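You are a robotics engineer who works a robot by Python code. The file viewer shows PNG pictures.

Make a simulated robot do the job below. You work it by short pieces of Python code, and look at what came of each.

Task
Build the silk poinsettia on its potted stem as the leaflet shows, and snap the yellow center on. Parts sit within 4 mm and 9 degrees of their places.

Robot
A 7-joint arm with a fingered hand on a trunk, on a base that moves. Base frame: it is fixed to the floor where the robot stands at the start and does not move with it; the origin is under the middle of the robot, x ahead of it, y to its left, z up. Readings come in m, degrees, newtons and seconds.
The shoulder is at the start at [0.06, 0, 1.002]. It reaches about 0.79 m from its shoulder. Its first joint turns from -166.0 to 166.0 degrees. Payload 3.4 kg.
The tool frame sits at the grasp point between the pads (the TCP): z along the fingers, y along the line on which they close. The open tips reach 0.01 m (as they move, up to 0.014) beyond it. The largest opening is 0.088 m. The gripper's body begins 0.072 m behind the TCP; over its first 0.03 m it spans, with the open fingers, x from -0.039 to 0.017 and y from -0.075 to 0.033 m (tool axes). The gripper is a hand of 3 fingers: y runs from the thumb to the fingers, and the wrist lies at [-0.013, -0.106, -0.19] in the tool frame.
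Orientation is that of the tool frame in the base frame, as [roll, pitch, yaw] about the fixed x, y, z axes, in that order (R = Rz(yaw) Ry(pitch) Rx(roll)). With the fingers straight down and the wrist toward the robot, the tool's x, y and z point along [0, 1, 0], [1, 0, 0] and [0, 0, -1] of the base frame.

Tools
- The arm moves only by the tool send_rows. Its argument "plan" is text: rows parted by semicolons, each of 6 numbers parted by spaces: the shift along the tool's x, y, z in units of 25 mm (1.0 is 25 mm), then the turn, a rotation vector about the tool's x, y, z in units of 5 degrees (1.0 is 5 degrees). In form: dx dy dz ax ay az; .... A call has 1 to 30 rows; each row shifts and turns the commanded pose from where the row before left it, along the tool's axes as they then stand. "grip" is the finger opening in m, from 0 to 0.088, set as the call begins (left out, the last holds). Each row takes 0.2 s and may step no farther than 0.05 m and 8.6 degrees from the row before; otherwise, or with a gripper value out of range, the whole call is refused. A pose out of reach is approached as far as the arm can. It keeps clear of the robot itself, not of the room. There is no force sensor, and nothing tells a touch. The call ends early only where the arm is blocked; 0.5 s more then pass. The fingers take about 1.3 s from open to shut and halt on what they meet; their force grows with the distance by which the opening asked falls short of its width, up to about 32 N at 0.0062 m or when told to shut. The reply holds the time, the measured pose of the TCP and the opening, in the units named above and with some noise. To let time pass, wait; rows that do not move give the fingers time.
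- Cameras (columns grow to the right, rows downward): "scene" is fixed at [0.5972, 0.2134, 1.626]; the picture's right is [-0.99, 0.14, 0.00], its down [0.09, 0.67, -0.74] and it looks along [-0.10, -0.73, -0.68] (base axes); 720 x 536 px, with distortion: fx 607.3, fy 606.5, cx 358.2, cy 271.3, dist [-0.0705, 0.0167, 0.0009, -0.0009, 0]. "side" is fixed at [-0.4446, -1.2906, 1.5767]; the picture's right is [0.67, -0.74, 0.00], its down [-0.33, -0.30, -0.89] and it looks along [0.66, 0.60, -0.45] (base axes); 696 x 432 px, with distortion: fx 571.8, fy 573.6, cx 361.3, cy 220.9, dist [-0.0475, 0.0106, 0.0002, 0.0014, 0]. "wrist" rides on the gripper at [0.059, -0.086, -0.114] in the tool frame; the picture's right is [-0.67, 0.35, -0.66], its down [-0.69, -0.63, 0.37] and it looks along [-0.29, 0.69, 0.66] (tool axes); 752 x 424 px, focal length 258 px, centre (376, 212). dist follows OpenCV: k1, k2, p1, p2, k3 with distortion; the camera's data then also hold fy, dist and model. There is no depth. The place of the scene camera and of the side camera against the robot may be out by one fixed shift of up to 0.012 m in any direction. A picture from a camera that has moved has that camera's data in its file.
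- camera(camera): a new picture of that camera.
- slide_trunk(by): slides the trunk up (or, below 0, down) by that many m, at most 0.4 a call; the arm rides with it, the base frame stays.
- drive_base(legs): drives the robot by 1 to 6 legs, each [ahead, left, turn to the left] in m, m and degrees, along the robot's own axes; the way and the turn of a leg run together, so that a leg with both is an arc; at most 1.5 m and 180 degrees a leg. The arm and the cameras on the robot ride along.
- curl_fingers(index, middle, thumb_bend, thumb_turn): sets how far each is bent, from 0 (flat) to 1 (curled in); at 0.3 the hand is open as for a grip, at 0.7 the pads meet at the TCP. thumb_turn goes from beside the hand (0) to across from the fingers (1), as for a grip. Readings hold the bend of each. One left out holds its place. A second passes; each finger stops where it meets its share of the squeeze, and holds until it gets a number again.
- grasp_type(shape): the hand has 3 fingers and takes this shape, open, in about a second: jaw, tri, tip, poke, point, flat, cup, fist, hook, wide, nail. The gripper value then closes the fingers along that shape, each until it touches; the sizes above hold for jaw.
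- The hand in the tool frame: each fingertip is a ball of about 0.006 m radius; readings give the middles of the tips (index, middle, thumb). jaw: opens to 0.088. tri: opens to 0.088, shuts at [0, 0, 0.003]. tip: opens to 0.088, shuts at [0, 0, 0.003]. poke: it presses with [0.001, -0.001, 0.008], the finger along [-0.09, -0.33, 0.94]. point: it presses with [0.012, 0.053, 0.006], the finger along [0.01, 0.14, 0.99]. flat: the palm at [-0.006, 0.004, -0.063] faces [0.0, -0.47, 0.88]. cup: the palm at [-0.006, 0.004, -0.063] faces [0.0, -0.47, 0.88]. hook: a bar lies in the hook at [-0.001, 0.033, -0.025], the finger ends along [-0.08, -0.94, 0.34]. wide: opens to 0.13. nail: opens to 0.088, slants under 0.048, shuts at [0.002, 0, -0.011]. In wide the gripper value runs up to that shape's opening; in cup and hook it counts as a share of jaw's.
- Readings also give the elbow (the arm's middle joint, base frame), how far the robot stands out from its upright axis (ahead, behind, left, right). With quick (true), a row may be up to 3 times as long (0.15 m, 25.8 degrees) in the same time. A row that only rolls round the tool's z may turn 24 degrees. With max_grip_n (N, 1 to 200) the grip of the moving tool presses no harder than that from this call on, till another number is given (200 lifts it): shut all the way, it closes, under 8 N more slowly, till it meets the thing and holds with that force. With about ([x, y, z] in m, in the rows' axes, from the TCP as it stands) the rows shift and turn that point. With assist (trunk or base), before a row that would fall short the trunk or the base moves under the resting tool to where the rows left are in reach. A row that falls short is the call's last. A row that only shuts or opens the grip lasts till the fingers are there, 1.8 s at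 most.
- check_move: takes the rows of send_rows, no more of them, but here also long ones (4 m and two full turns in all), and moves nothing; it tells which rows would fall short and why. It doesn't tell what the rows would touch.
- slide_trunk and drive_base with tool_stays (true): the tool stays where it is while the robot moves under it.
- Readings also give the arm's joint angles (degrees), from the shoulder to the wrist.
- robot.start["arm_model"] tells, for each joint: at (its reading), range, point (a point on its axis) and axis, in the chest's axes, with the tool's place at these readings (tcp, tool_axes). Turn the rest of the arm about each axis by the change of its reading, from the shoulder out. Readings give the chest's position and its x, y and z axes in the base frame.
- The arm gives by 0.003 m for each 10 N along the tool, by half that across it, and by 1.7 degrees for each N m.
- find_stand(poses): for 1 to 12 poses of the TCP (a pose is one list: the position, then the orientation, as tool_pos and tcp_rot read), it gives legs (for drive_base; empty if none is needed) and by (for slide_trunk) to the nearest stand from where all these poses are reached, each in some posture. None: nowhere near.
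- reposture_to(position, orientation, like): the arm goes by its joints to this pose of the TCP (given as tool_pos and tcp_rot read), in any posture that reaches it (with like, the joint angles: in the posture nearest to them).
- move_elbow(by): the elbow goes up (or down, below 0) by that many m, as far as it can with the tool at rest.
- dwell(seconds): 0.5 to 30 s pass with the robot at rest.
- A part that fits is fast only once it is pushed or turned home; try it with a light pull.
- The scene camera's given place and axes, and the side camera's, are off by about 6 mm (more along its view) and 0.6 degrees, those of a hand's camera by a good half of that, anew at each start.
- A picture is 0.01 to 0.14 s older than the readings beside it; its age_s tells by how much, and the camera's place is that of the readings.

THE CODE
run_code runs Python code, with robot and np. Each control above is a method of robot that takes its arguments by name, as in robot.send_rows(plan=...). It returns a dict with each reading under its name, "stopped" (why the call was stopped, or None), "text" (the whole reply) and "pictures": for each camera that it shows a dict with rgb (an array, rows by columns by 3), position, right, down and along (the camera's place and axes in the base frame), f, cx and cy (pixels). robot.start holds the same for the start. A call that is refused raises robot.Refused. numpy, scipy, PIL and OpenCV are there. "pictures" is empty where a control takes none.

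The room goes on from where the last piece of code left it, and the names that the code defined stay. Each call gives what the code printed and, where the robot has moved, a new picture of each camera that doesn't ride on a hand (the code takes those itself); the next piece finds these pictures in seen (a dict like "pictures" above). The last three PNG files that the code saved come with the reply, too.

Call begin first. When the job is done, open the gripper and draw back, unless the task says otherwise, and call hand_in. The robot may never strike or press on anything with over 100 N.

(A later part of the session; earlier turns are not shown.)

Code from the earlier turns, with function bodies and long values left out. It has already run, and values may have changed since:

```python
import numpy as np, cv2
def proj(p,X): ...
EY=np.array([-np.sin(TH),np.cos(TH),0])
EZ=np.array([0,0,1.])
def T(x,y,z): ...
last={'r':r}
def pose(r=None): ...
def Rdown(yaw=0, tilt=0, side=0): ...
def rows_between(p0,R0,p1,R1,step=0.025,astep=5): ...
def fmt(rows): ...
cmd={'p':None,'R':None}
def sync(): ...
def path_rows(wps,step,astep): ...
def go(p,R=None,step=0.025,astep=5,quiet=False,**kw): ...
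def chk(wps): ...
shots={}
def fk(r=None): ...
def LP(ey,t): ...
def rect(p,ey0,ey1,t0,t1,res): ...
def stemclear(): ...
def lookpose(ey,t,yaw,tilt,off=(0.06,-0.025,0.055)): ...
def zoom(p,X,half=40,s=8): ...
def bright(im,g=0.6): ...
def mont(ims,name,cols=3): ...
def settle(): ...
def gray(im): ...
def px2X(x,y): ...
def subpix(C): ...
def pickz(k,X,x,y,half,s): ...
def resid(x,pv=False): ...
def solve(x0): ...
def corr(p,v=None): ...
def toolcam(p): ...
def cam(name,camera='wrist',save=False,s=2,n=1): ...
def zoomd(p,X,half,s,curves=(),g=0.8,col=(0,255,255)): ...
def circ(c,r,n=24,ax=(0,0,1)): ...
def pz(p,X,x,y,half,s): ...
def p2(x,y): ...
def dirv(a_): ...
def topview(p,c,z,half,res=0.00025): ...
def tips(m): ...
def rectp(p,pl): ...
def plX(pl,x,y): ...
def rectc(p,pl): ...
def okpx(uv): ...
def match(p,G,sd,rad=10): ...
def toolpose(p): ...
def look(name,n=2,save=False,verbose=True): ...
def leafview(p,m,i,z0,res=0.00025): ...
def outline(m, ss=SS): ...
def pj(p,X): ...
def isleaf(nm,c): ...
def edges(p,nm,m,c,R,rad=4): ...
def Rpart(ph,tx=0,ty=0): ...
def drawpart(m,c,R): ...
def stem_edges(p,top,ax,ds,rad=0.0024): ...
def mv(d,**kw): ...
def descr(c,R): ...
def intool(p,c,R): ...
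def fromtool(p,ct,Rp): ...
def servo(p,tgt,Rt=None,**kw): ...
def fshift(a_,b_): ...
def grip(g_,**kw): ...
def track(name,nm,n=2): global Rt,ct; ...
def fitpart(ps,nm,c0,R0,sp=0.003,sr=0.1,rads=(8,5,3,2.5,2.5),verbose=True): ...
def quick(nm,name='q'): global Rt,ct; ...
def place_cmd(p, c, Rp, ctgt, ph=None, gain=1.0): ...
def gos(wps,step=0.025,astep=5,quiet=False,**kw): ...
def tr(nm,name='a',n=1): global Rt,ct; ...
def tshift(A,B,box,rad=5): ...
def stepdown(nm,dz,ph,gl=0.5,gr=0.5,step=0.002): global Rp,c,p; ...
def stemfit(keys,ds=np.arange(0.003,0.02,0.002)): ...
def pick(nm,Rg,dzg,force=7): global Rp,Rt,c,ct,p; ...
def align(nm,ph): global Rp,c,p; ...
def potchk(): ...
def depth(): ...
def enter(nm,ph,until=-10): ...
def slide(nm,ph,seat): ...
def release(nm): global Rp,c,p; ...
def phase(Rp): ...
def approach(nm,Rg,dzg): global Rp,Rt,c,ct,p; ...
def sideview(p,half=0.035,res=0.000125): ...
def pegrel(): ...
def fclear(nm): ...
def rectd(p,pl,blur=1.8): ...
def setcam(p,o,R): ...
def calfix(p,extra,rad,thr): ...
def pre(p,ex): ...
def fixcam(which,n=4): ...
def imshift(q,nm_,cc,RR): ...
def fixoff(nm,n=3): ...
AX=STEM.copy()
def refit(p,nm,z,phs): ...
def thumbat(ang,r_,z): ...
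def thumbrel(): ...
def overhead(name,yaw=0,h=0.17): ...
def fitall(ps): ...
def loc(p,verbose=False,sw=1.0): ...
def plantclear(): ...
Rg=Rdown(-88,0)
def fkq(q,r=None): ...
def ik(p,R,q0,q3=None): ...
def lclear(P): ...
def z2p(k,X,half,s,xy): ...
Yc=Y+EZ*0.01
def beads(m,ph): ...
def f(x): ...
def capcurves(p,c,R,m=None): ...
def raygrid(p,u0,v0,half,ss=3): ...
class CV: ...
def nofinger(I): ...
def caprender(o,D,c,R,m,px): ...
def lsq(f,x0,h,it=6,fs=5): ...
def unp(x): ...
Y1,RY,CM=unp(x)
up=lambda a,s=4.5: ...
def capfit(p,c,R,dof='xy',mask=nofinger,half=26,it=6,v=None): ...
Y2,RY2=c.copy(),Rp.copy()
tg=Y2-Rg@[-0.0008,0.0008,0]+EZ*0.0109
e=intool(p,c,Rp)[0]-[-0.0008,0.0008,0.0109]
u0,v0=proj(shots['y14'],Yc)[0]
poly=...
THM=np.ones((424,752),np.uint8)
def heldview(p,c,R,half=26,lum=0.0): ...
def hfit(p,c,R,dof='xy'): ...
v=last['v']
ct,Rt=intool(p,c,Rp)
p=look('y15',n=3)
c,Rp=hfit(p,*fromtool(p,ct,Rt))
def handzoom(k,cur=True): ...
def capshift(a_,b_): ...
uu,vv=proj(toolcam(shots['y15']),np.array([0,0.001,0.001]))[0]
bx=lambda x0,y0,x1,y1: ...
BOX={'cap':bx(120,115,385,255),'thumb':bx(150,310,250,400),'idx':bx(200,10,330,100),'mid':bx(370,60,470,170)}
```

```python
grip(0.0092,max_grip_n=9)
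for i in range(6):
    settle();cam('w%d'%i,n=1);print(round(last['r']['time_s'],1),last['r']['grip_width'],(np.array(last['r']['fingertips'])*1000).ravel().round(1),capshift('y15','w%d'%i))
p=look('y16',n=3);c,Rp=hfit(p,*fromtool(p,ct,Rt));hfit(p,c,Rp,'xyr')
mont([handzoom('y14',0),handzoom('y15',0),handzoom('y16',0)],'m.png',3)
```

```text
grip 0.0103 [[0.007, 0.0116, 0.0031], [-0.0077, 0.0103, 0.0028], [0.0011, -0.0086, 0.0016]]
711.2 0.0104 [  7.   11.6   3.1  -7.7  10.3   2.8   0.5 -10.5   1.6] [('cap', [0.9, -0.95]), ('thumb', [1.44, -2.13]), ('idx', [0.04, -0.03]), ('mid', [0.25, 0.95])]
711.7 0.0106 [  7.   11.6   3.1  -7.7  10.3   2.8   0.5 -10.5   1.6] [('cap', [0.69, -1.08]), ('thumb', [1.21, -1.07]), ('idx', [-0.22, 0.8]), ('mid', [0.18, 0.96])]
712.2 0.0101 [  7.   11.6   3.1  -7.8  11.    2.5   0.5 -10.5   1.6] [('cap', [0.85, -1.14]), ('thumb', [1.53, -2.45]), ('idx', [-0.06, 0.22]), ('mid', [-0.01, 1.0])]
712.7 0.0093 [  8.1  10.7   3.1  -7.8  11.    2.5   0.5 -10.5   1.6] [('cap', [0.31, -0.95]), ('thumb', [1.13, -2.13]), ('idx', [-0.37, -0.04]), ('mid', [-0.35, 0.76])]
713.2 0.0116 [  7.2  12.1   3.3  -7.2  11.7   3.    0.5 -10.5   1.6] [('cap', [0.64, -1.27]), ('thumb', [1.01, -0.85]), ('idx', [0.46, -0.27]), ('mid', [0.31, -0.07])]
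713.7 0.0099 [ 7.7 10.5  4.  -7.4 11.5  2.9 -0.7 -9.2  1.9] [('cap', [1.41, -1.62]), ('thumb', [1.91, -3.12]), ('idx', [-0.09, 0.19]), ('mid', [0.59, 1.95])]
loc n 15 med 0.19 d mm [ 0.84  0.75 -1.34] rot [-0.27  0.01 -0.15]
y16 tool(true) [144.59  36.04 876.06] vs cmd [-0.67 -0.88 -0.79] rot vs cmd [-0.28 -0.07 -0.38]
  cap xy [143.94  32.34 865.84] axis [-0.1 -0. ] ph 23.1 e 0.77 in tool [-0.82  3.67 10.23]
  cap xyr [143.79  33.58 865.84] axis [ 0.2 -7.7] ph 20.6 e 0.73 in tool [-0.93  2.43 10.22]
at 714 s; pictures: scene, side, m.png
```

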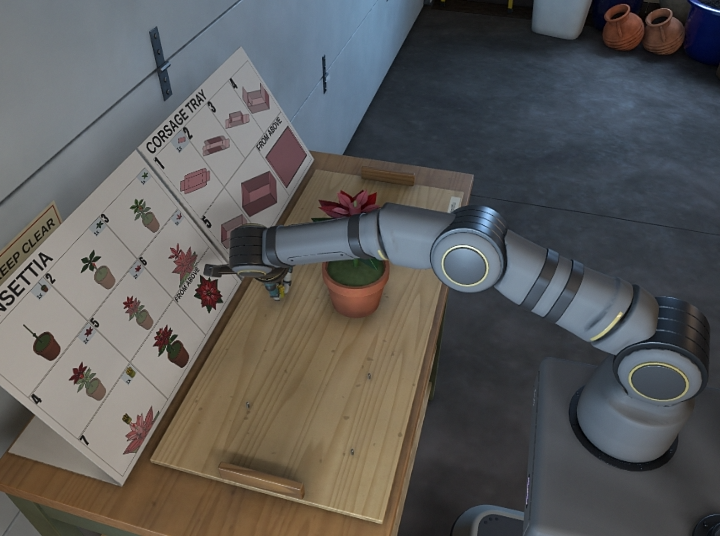

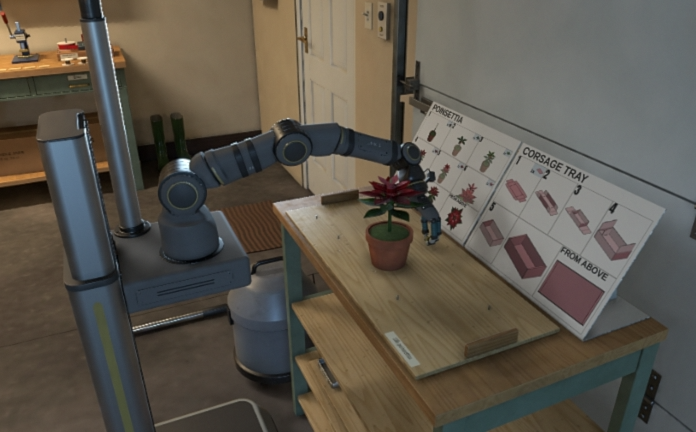

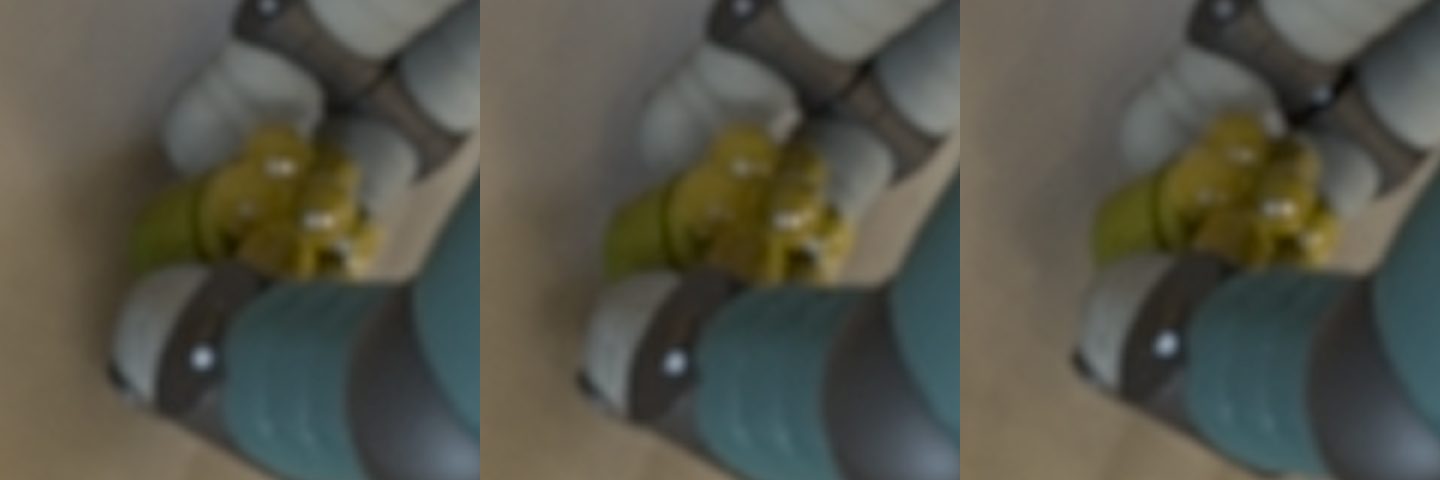

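```python
r=robot.send_rows(plan='0 0 0 0 0 0',max_grip_n=20);last['r']=r
for i in range(8):
    settle();cam('w%d'%i,n=1);print(round(last['r']['time_s'],1),last['r']['grip_width'],(np.array(last['r']['fingertips'])*1000).ravel().round(1),capshift('y15','w%d'%i))
p=look('y17',n=3);c,Rp=hfit(p,*fromtool(p,ct,Rt));hfit(p,c,Rp,'xyr')
mont([handzoom('y14',0),handzoom('y16',0),handzoom('y17',0)],'m.png',3)
```

```text
715.1 0.0106 [ 7.8 11.2  3.2 -7.5 11.1  2.7 -0.1 -9.3  1.8] [('cap', [1.23, -2.07]), ('thumb', [2.19, -2.53]), ('idx', [-0.84, 0.53]), ('mid', [-0.27, 1.02])]
715.7 0.0094 [ 6.9 10.9  2.9 -7.5 11.1  2.7 -0.6 -9.5  2.6] [('cap', [0.83, -1.91]), ('thumb', [2.0, -2.46]), ('idx', [-0.7, -0.07]), ('mid', [-0.28, 0.99])]
716.2 0.0098 [ 7.9 11.1  3.8 -7.5 11.1  2.7 -0.6 -9.5  2.6] [('cap', [0.22, -1.59]), ('thumb', [1.39, -0.96]), ('idx', [-1.21, 0.13]), ('mid', [0.0, 0.53])]
716.7 0.0087 [ 7.9 11.8  3.9 -7.5 11.1  2.7  1.2 -9.8  2.3] [('cap', [-0.02, -1.49]), ('thumb', [1.17, -2.15]), ('idx', [-0.92, 0.7]), ('mid', [-0.53, 1.08])]
717.2 0.0104 [  8.   12.    3.9  -7.5  11.1   2.7   0.  -11.2   2.2] [('cap', [-0.14, -1.33]), ('thumb', [0.89, -1.07]), ('idx', [-0.42, -0.03]), ('mid', [-0.46, 0.94])]
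717.7 0.0088 [  6.3  11.1   3.1  -7.5  11.1   2.7   0.  -10.2   1.9] [('cap', [0.14, -1.3]), ('thumb', [1.2, -2.29]), ('idx', [-0.55, 0.1]), ('mid', [-0.57, 1.04])]
718.2 0.0102 [  8.3  10.4   3.5  -7.5  11.1   2.7  -0.1 -11.4   2.1] [('cap', [-0.21, -1.56]), ('thumb', [0.73, -0.44]), ('idx', [-1.25, 0.43]), ('mid', [-0.2, 0.49])]
718.7 0.0106 [  6.6  11.7   4.1  -7.5  11.1   2.7  -0.1 -11.4   2.1] [('cap', [0.07, -1.4]), ('thumb', [1.03, -0.89]), ('idx', [-0.37, 0.44]), ('mid', [-0.19, 0.61])]
loc n 15 med 0.18 d mm [ 0.84  0.76 -1.31] rot [-0.26  0.02 -0.14]
y17 tool(true) [144.59  36.05 876.09] vs cmd [-0.68 -0.87 -0.76] rot vs cmd [-0.28 -0.06 -0.38]
  cap xy [144.52  33.1  865.86] axis [-0.1 -0. ] ph 25.5 e 0.7 in tool [-0.21  2.94 10.23]
  cap xyr [143.98  34.   865.86] axis [ 2.3 -5.3] ph 22.2 e 0.67 in tool [-0.72  2.02 10.23]
at 719 s; pictures: scene, side, m.png
```

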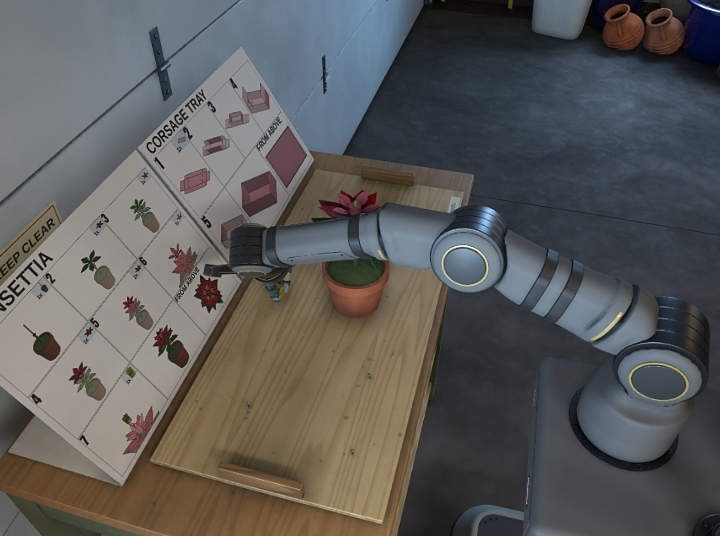

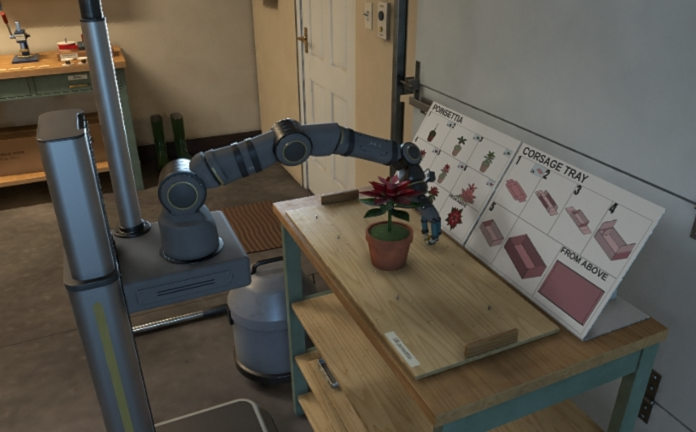

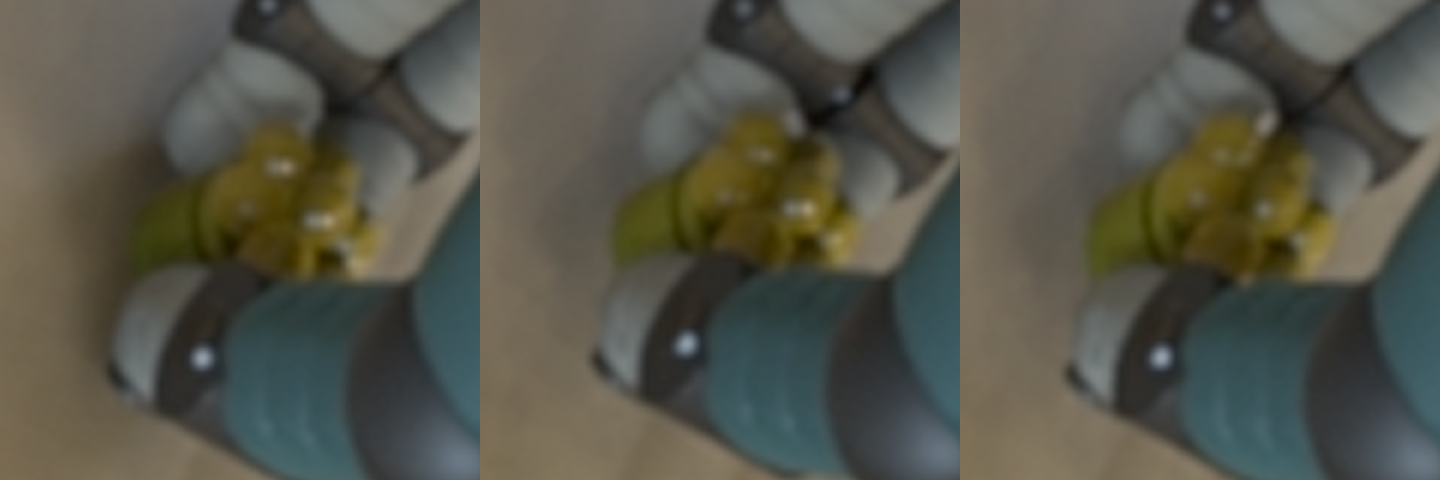

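```python
mv([0,0,-0.0068],step=0.0015,quiet=True);settle()
grip(0.026,max_grip_n=10);p=look('y18',n=3);c,Rp=capfit(p,Y2-EY*0.001,RY2);c_,R_=capfit(p,c,Rp,'xyr')
mont([zoomd(shots[k],Yc,40,6,capcurves(shots[k],c,Rp)[:1]) for k in ['y18']]+[handzoom('y18',0)],'m.png',2)
```

```text
grip 0.0268 [[0.0083, 0.0179, 0.0029], [-0.0076, 0.0195, 0.0039], [0.0003, -0.02, 0.0017]]
loc n 12 med 0.25 d mm [ 2.09 -0.46 -1.43] rot [-0.16  0.17 -0.23]
y18 tool(true) [144.55  35.77 869.37] vs cmd [-0.71 -1.16 -0.68] rot vs cmd [-0.33  0.07 -0.41]
  cap xy [145.28  34.38 858.7 ] axis [0. 0.] ph 25.1 e 3.47 in tool [ 0.66  1.39 10.67]
  cap xyr [145.48  35.3  858.7 ] axis [-0.3 -3.4] ph 24.9 e 3.25 in tool [ 0.89  0.49 10.67]
at 723 s; pictures: scene, side, m.png
```

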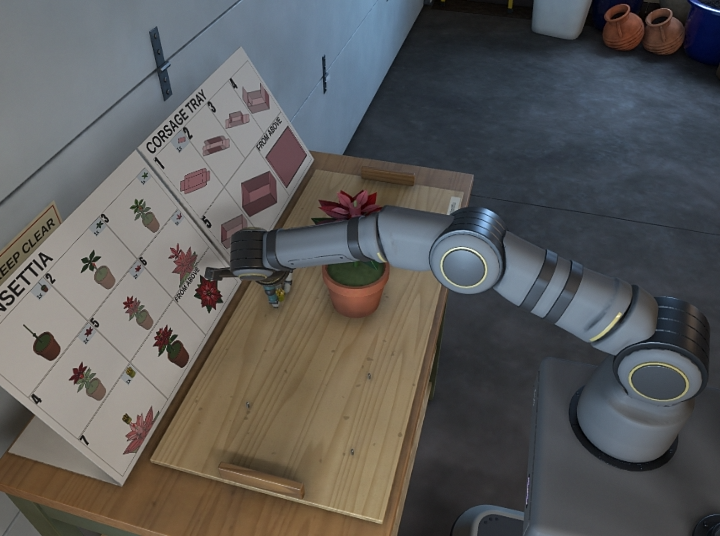

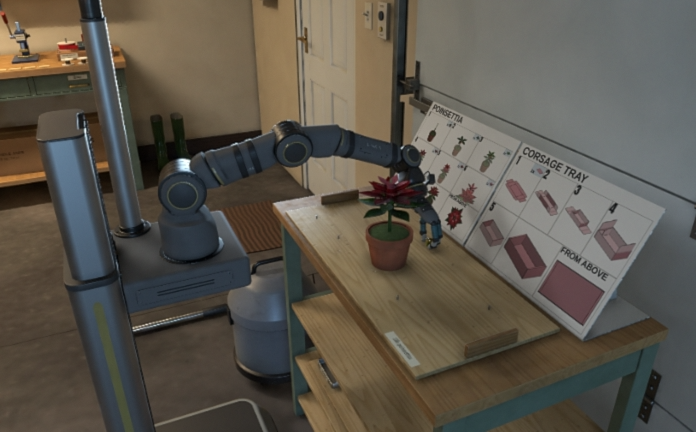

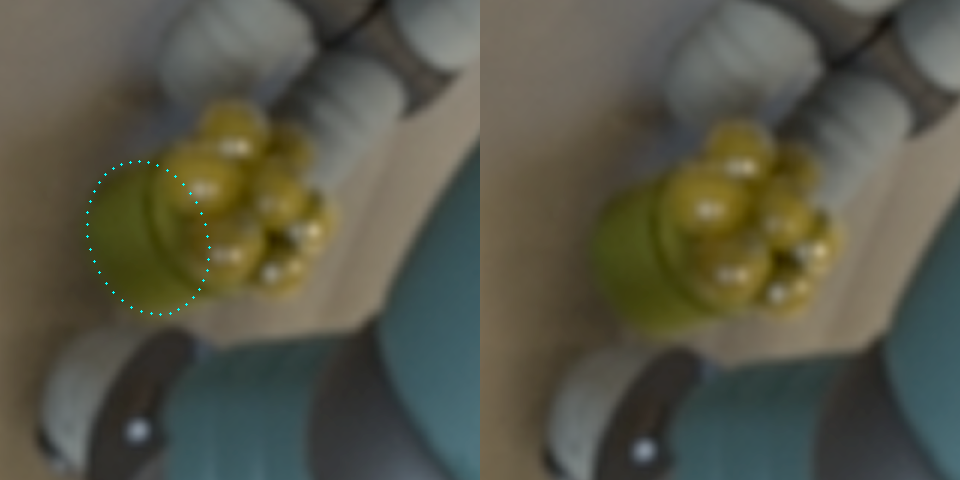

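```python
Y3,RY3=c.copy(),Rp.copy()
for it in range(3):
    e=intool(p,c,Rp)[0]-[-0.0004,0.0018,0.0107]
    if np.hypot(*e[:2])<0.0006: break
    go(cmd['p']+Rg@np.r_[e[:2],0]*0.9,quiet=True);settle();p=look('y19',n=3);c,Rp=capfit(p,Y3,RY3)
shots['y19']=p;Y3,RY3=c.copy(),Rp.copy();hfit(p,c,Rp);hfit(p,c,Rp,'xyr')
grip(0.012,max_grip_n=10);settle();p=look('y20',n=3);c,Rp=hfit(p,c,Rp);hfit(p,c,Rp,'xyr');ct,Rt=intool(p,c,Rp)
def watch(ref,n=4):
    for i in range(n):
        settle();cam('w%d'%i,n=1);print(round(last['r']['time_s'],1),last['r']['grip_width'],(np.array(last['r']['fingertips'])*1000).ravel().round(1),capshift(ref,'w%d'%i))
watch('y20',2)
mv([0,0,0.005],step=0.001,quiet=True);watch('y20',5)
p=look('y21',n=3);c,Rp=hfit(p,*fromtool(p,ct,Rt));hfit(p,c,Rp,'xyr')
mont([handzoom('y19',0),handzoom('y20',0),handzoom('y21',0)],'m.png',3)
```

```text
loc n 10 med 0.15 d mm [ 0.95  0.85 -1.5 ] rot [-0.11  0.02 -0.12]
y19 tool(true) [145.53  36.35 868.93] vs cmd [-0.68 -0.97 -1.12] rot vs cmd [-0.35 -0.05 -0.44]
  cap xy [145.49  34.57 858.7 ] axis [0. 0.] ph 25.4 e 3.09 in tool [-0.13  1.76 10.23]
  cap xy [145.21  34.54 858.7 ] axis [0. 0.] ph 22.8 e 0.51 in tool [-0.42  1.78 10.23]
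  cap xyr [145.08  35.16 858.7 ] axis [-0.2 -3.7] ph 22.3 e 0.51 in tool [-0.53  1.16 10.23]
grip 0.0135 [[0.0081, 0.011, 0.0034], [-0.0072, 0.0111, 0.0019], [0.0001, -0.0102, 0.0027]]
loc n 12 med 0.15 d mm [ 0.97  0.93 -1.34] rot [-0.11  0.11 -0.1 ]
y20 tool(true) [145.58  36.41 868.92] vs cmd [-0.63 -0.92 -1.13] rot vs cmd [-0.32  0.03 -0.41]
  cap xy [145.26  33.5  858.7 ] axis [0. 0.] ph 23.0 e 0.62 in tool [-0.44  2.88 10.22]
  cap xyr [144.66  34.73 858.7 ] axis [ 1.1 -7.4] ph 21.6 e 0.61 in tool [-1.    1.64 10.22]
727.6 0.0133 [  7.5  10.9   2.6  -8.   11.3   3.7  -0.4 -10.3   0.9] [('cap', [0.53, 0.04]), ('thumb', [0.32, 0.07]), ('idx', [0.16, 0.01]), ('mid', [0.64, 1.36])]
728.2 0.0126 [  7.5  10.9   2.6  -8.   11.3   3.7   0.1 -10.    1.9] [('cap', [0.0, 0.52]), ('thumb', [-0.11, -0.28]), ('idx', [0.17, -0.03]), ('mid', [0.37, 1.64])]
730.4 0.0119 [  7.7  10.9   3.2  -7.2  11.1   3.6   0.  -11.1   1.6] [('cap', [-1.66, 0.01]), ('thumb', [-1.04, 1.3]), ('idx', [-0.47, 0.25]), ('mid', [-0.88, 0.32])]
730.9 0.0113 [  7.7  10.9   3.2  -7.2  11.1   3.6   0.1 -12.    2.5] [('cap', [-1.89, 0.31]), ('thumb', [-1.09, 1.3]), ('idx', [-0.76, 0.15]), ('mid', [-0.87, 0.35])]
731.4 0.0104 [  8.2  10.9   4.3  -7.7  11.5   3.7  -0.1 -10.9   3. ] [('cap', [-2.0, 1.26]), ('thumb', [-1.28, 1.4]), ('idx', [-0.9, 0.85]), ('mid', [-0.08, 1.68])]
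731.9 0.0112 [  8.1  11.7   3.4  -7.9  11.    4.5  -0.1 -10.9   3. ] [('cap', [-1.61, 1.65]), ('thumb', [-1.33, 1.23]), ('idx', [0.24, -1.14]), ('mid', [-1.08, 0.23])]
732.4 0.0112 [  8.1  11.7   3.4  -7.9  11.    4.5  -0.1 -10.9   3. ] [('cap', [-1.6, 1.61]), ('thumb', [-1.32, 1.24]), ('idx', [0.26, -1.15]), ('mid', [-1.1, 0.24])]
loc n 12 med 0.2 d mm [ 1.33  0.34 -1.07] rot [-0.21  0.11 -0.19]
y21 tool(true) [146.47  36.47 873.3 ] vs cmd [ 0.26 -0.85 -1.75] rot vs cmd [-0.31  0.07 -0.43]
  cap xy [146.39  34.64 863.08] axis [ 0. -0.] ph 20.3 e 0.55 in tool [-0.16  1.82 10.22]
  cap xyr [147.02  35.07 863.08] axis [-2.8 -1.9] ph 21.4 e 0.52 in tool [ 0.49  1.41 10.22]
at 732 s; pictures: scene, side, m.png
```

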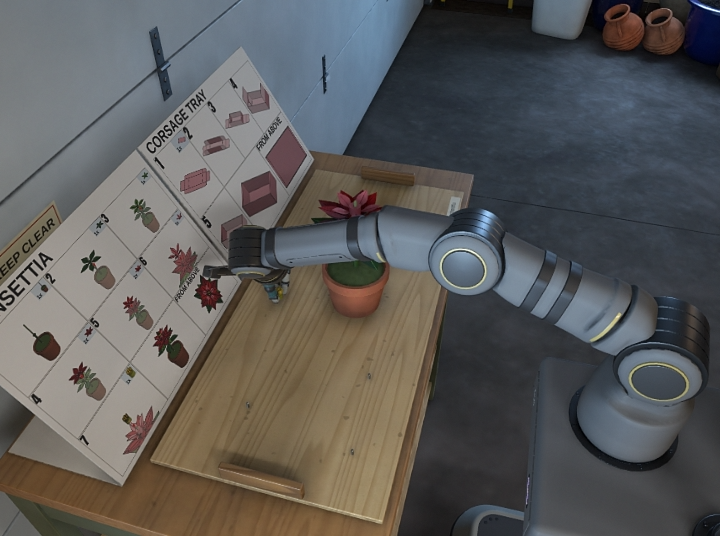

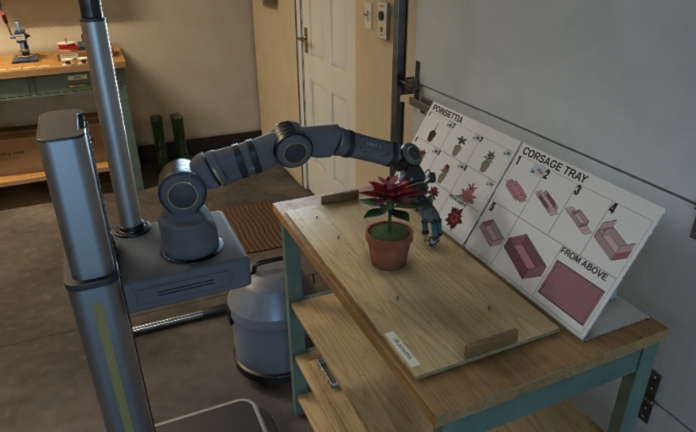

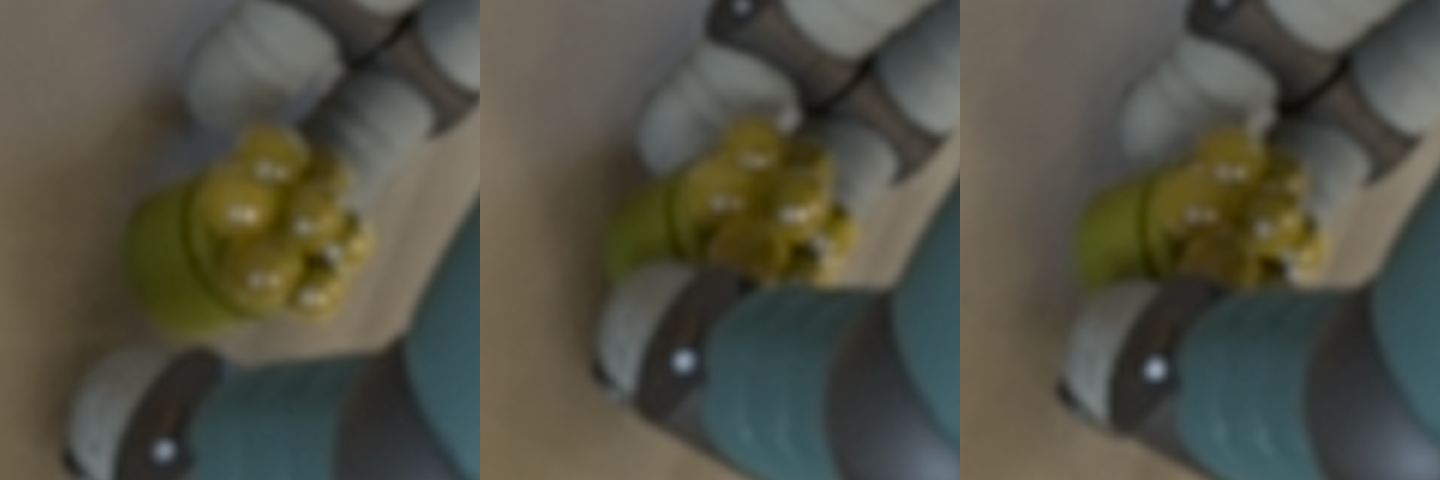

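```python
ct,Rt=intool(p,c,Rp)
watch('y21',2)
go(T(0.14,0.07,0.878),Rg,step=0.006,quiet=True);watch('y21',2)
go(T(0.11,0.13,0.880),Rg,step=0.01,quiet=True);watch('y21',2);print(lclear(fk()))
p=look('y22',n=3,save=True)
sc=fixcam('scene');sd=fixcam('side');X=toolpose(p)[0]
mont([handzoom('y22',0)]+[zoomd(q,X,24,10) for q in (sc,sd)],'m.png',3)
```

```text
732.9 0.0112 [  8.1  11.7   3.4  -7.9  11.    4.5  -0.1 -10.9   3. ] [('cap', [0.01, -0.02]), ('thumb', [-0.02, -0.01]), ('idx', [0.01, -0.02]), ('mid', [0.0, 0.01])]
733.4 0.0112 [  8.1  11.7   3.4  -7.9  11.    4.5  -0.1 -10.9   3. ] [('cap', [0.03, -0.03]), ('thumb', [-0.02, -0.01]), ('idx', [0.01, -0.03]), ('mid', [0.01, -0.0])]
735.7 0.0112 [  8.1  11.7   3.4  -7.9  11.    4.5  -0.1 -10.9   3. ] [('cap', [-0.16, -0.11]), ('thumb', [-0.02, -0.01]), ('idx', [0.05, 0.01]), ('mid', [-0.01, -0.0])]
736.2 0.0112 [  8.1  11.7   3.4  -7.9  11.    4.5  -0.1 -10.9   3. ] [('cap', [-0.17, -0.11]), ('thumb', [-0.02, -0.02]), ('idx', [0.05, -0.01]), ('mid', [-0.01, 0.01])]
738.6 0.0112 [  8.1  11.7   3.4  -7.9  11.    4.5  -0.1 -10.9   3. ] [('cap', [-0.16, -0.1]), ('thumb', [-0.0, -0.03]), ('idx', [0.01, -0.0]), ('mid', [0.06, 0.06])]
739.1 0.0112 [  8.1  11.7   3.4  -7.9  11.    4.5  -0.1 -10.9   3. ] [('cap', [-0.14, -0.11]), ('thumb', [-0.0, -0.01]), ('idx', [0.01, 0.01]), ('mid', [0.05, 0.05])]
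[0.196 0.156 0.122 0.111]
loc: few 7
y22 tool(true) [110.02 127.56 879.35] vs cmd [ 0.02 -2.44 -0.65] rot vs cmd [0.   0.15 0.09]
at 739 s; pictures: scene, side, y22.png, m.png
```

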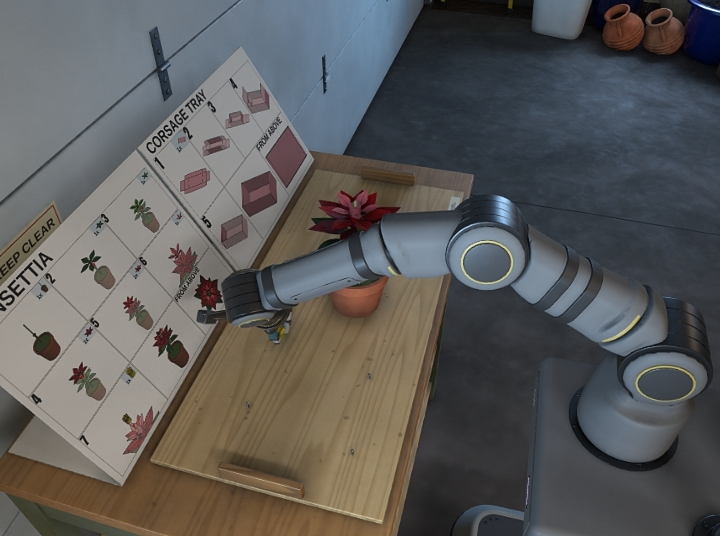

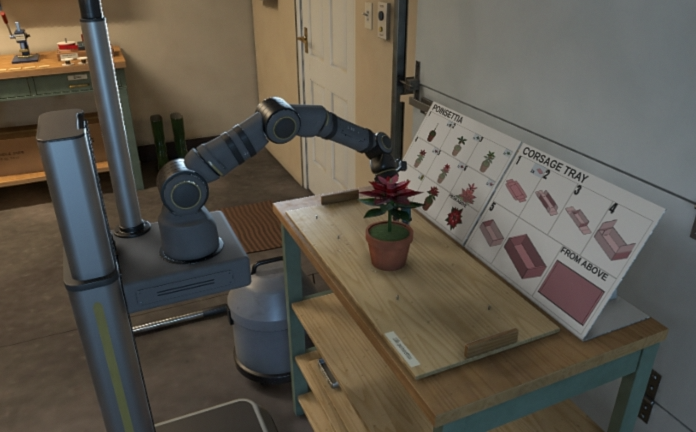

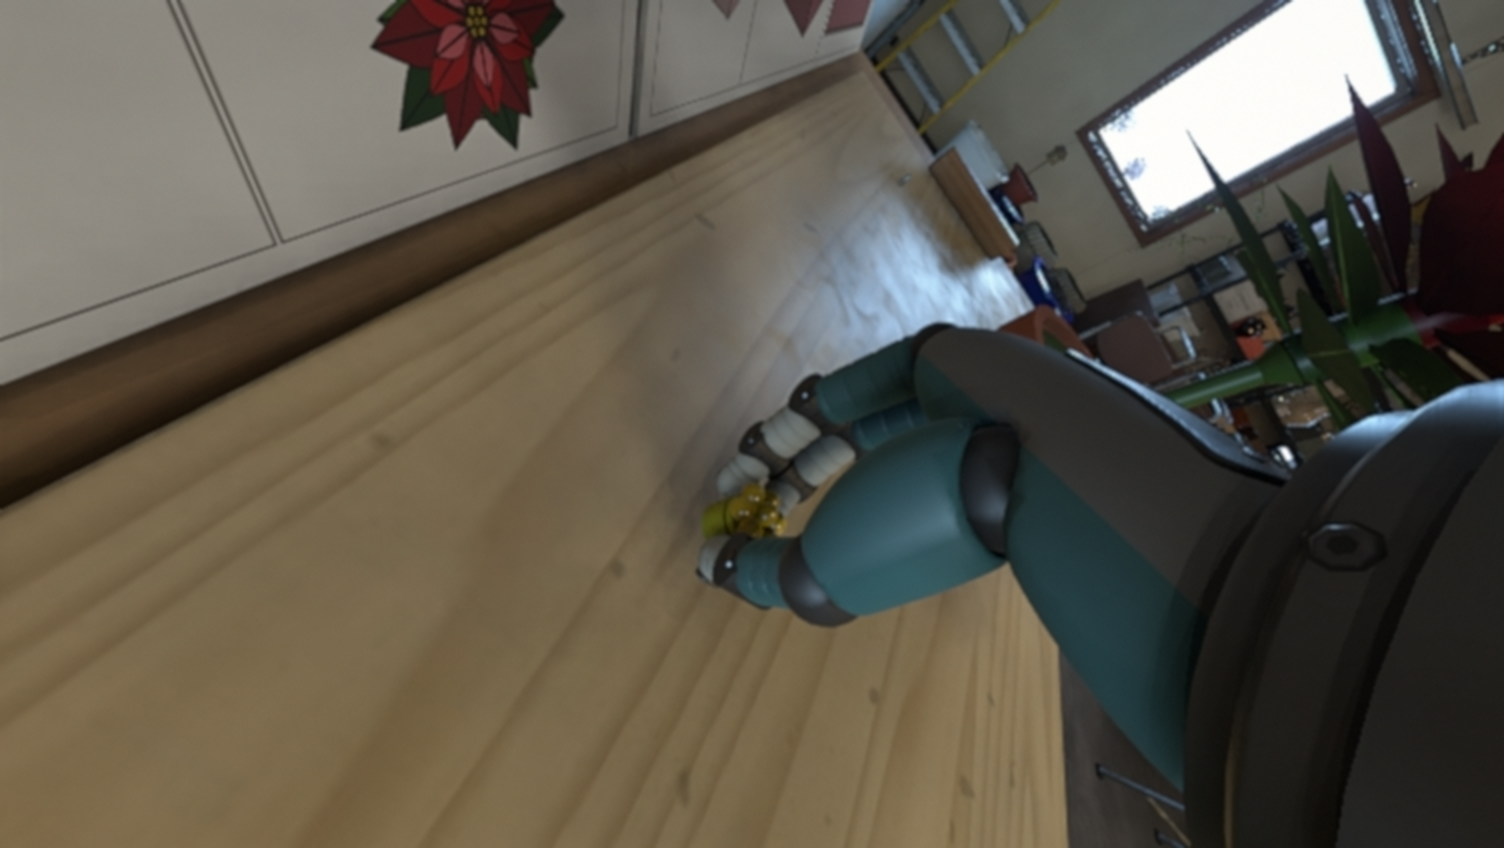

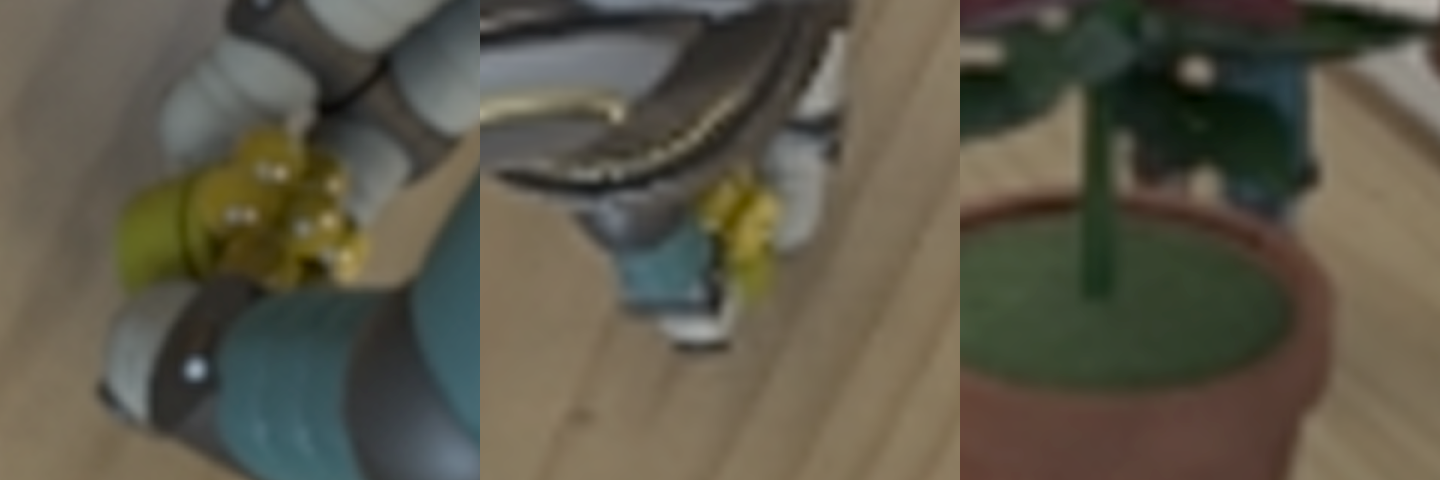

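```python
Ri=Rdown(-20,0)
wps=[(T(0.09,0.14,0.93),Rg),(T(0.04,0.16,1.0),Rdown(-70,0)),(T(0.013,0.15,1.125),Rdown(-45,0)),(T(0.012,0.06,1.125),Ri),(AX+EZ*0.045,Ri)]
chk(wps)
for w in wps:
    go(*w,step=0.012,astep=3);cam('w0');print(lclear(fk()),capshift('y21','w0'))
settle();p=look('z0',n=3,save=True)
sc=fixcam('scene');sd=fixcam('side');X=AX+EZ*0.02
mont([handzoom('z0',0)]+[zoomd(q,X,24,10,[AX]) for q in (sc,sd)],'m.png',3)
```

```text
every row is in reach
fingertips at the last pose, as now bent (base frame): [[0.52, -0.541, 1.119], [0.51, -0.551, 1.118], [0.497, -0.53, 1.119]]
at [0.0894 0.1376 0.931 ] err mm [-0.6 -2.4  1. ] grip 0.0112 j [2.1, 45.4, 13.8, 72.0, -48.5, 75.5, 114.1]
[0.233 0.184 0.14  0.096] [('cap', [-0.41, -0.28]), ('thumb', [-0.0, 0.0]), ('idx', [0.2, 0.09]), ('mid', [0.04, -0.04])]
at [0.0403 0.1576 1.0019] err mm [ 0.3 -2.4  1.9] grip 0.0112 j [5.1, 22.3, 17.6, 94.7, -48.0, 66.6, 102.3]
[0.32  0.228 0.162 0.099] [('cap', [-0.85, -0.11]), ('thumb', [0.07, 0.26]), ('idx', [0.13, -0.2]), ('mid', [-0.78, -0.42])]
at [0.0139 0.1469 1.1269] err mm [ 0.9 -3.1  1.9] grip 0.0112 j [13.2, 1.6, 18.2, 96.6, -32.9, 60.3, 61.3]
[0.407 0.305 0.238 0.146] [('cap', [-1.72, -0.7]), ('thumb', [0.64, -1.3]), ('idx', [-1.18, -0.97]), ('mid', [-1.55, -1.47])]
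at [0.0108 0.0586 1.1262] err mm [-1.2 -1.4  1.2] grip 0.0112 j [23.2, -0.2, 5.9, 98.7, -2.7, 44.5, 4.3]
[0.399 0.261 0.195 0.095] [('cap', [-1.82, -1.29]), ('thumb', [-1.0, 2.99]), ('idx', [-0.85, -1.15]), ('mid', [-0.15, -0.72])]
at [0.0122 0.0007 1.1238] err mm [-0.6 -2.7  2.3] grip 0.0112 j [27.5, 4.5, 2.0, 93.9, 4.2, 44.7, -7.3]
[0.382 0.249 0.185 0.091] [('cap', [-1.28, -1.55]), ('thumb', [-0.99, 3.01]), ('idx', [-0.83, -1.15]), ('mid', [-0.1, -0.68])]
loc n 106 med 0.08 d mm [ 0.04  0.63 -0.06] rot [-0.05 -0.04 -0.04]
z0 tool(true) [  11.69    2.45 1122.6 ] vs cmd [-1.06 -1.    1.1 ] rot vs cmd [-0.11 -0.17  0.03]
at 750 s; pictures: scene, side, z0.png, m.png
```

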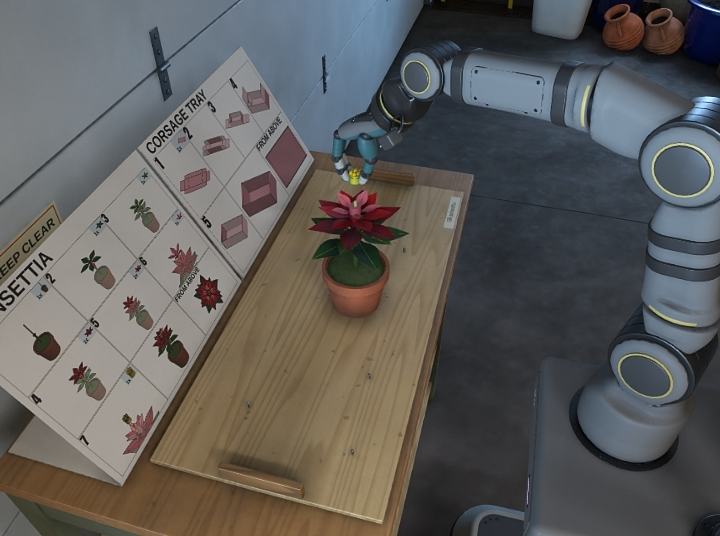

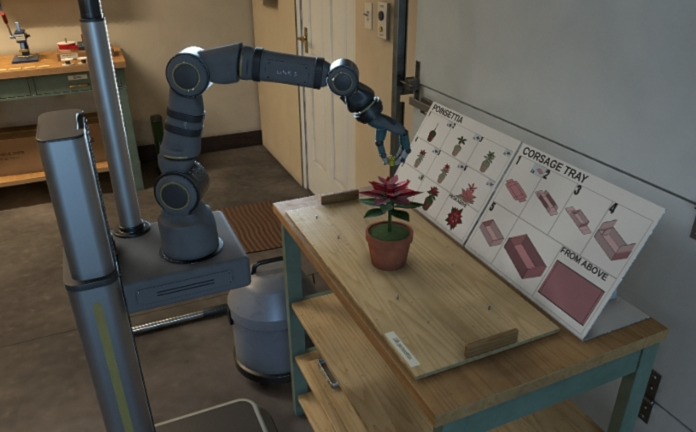

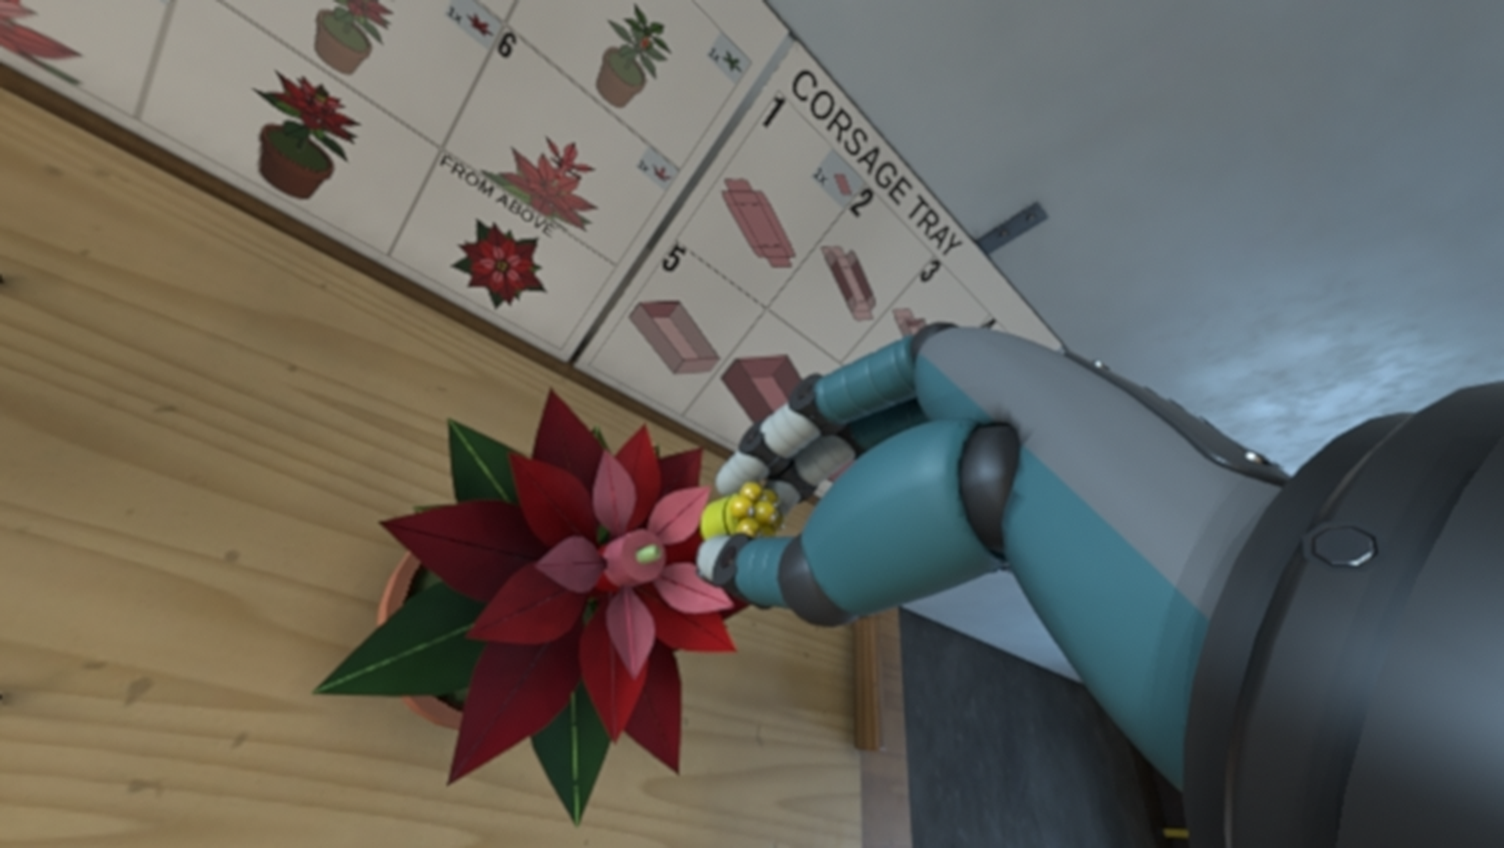

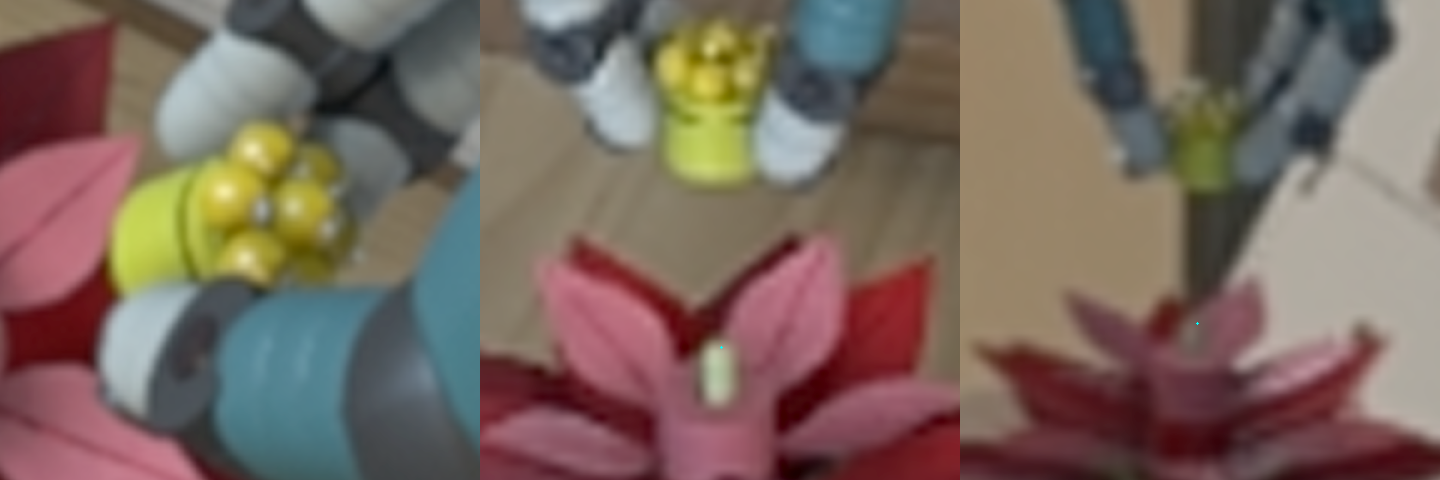

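```python
VS={}
def views(name,n=4):
    p=look(name,n=3);VS[name]=(p,fixcam('scene',n),fixcam('side',n));print('   tips',(np.array(last['r']['fingertips'])*1000).ravel().round(1));return p
H=AX+EZ*0.030
for nm_,yw in (('z1',-20),('z2',15),('z3',-45),('z4',-20)):
    R_=Rdown(yw,0);go(H-R_@[0,0.0018,0],R_,step=0.005,astep=3,quiet=True);settle();views(nm_)
ims=[]
for k in ('z1','z2','z3'):
    p,sc,sd=VS[k];X=AX+EZ*0.015
    ims+=[zoomd(p,X,40,6)]+[zoomd(q,X,20,12) for q in (sc,sd)]
mont(ims,'m.png',3)
```

```text
loc n 100 med 0.08 d mm [-0.89 -0.05  0.17] rot [-0.05  0.06  0.  ]
z1 tool(true) [   9.83    1.83 1107.68] vs cmd [-1.23 -2.23  1.18] rot vs cmd [-0.11 -0.14  0.04]
   tips [  8.1  11.7   3.4  -7.9  11.    4.5  -0.1 -10.9   3. ]
loc n 112 med 0.06 d mm [ 0.18 -0.16 -1.29] rot [ 0.03 -0.05 -0.02]
z2 tool(true) [  10.75    1.82 1107.39] vs cmd [-0.26 -1.16  0.89] rot vs cmd [-0.13 -0.18 -0.09]
   tips [  8.1  11.7   3.4  -7.9  11.    4.5  -0.1 -10.9   3. ]
loc n 75 med 0.07 d mm [-0.08  1.11 -1.21] rot [-0.   -0.02 -0.1 ]
z3 tool(true) [  11.01    4.88 1106.56] vs cmd [-0.47  0.16  0.06] rot vs cmd [-0.18 -0.12 -0.08]
   tips [  8.1  11.7   3.4  -7.9  11.    4.5  -0.1 -10.9   3. ]
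loc n 99 med 0.07 d mm [ 0.44 -0.91 -0.2 ] rot [ 0.    0.01 -0.03]
z4 tool(true) [  10.48    2.19 1106.63] vs cmd [-0.57 -1.87  0.13] rot vs cmd [-0.04 -0.07  0.06]
   tips [  8.1  11.7   3.4  -7.9  11.    4.5  -0.1 -10.9   3. ]
at 763 s; pictures: scene, side, m.png
```

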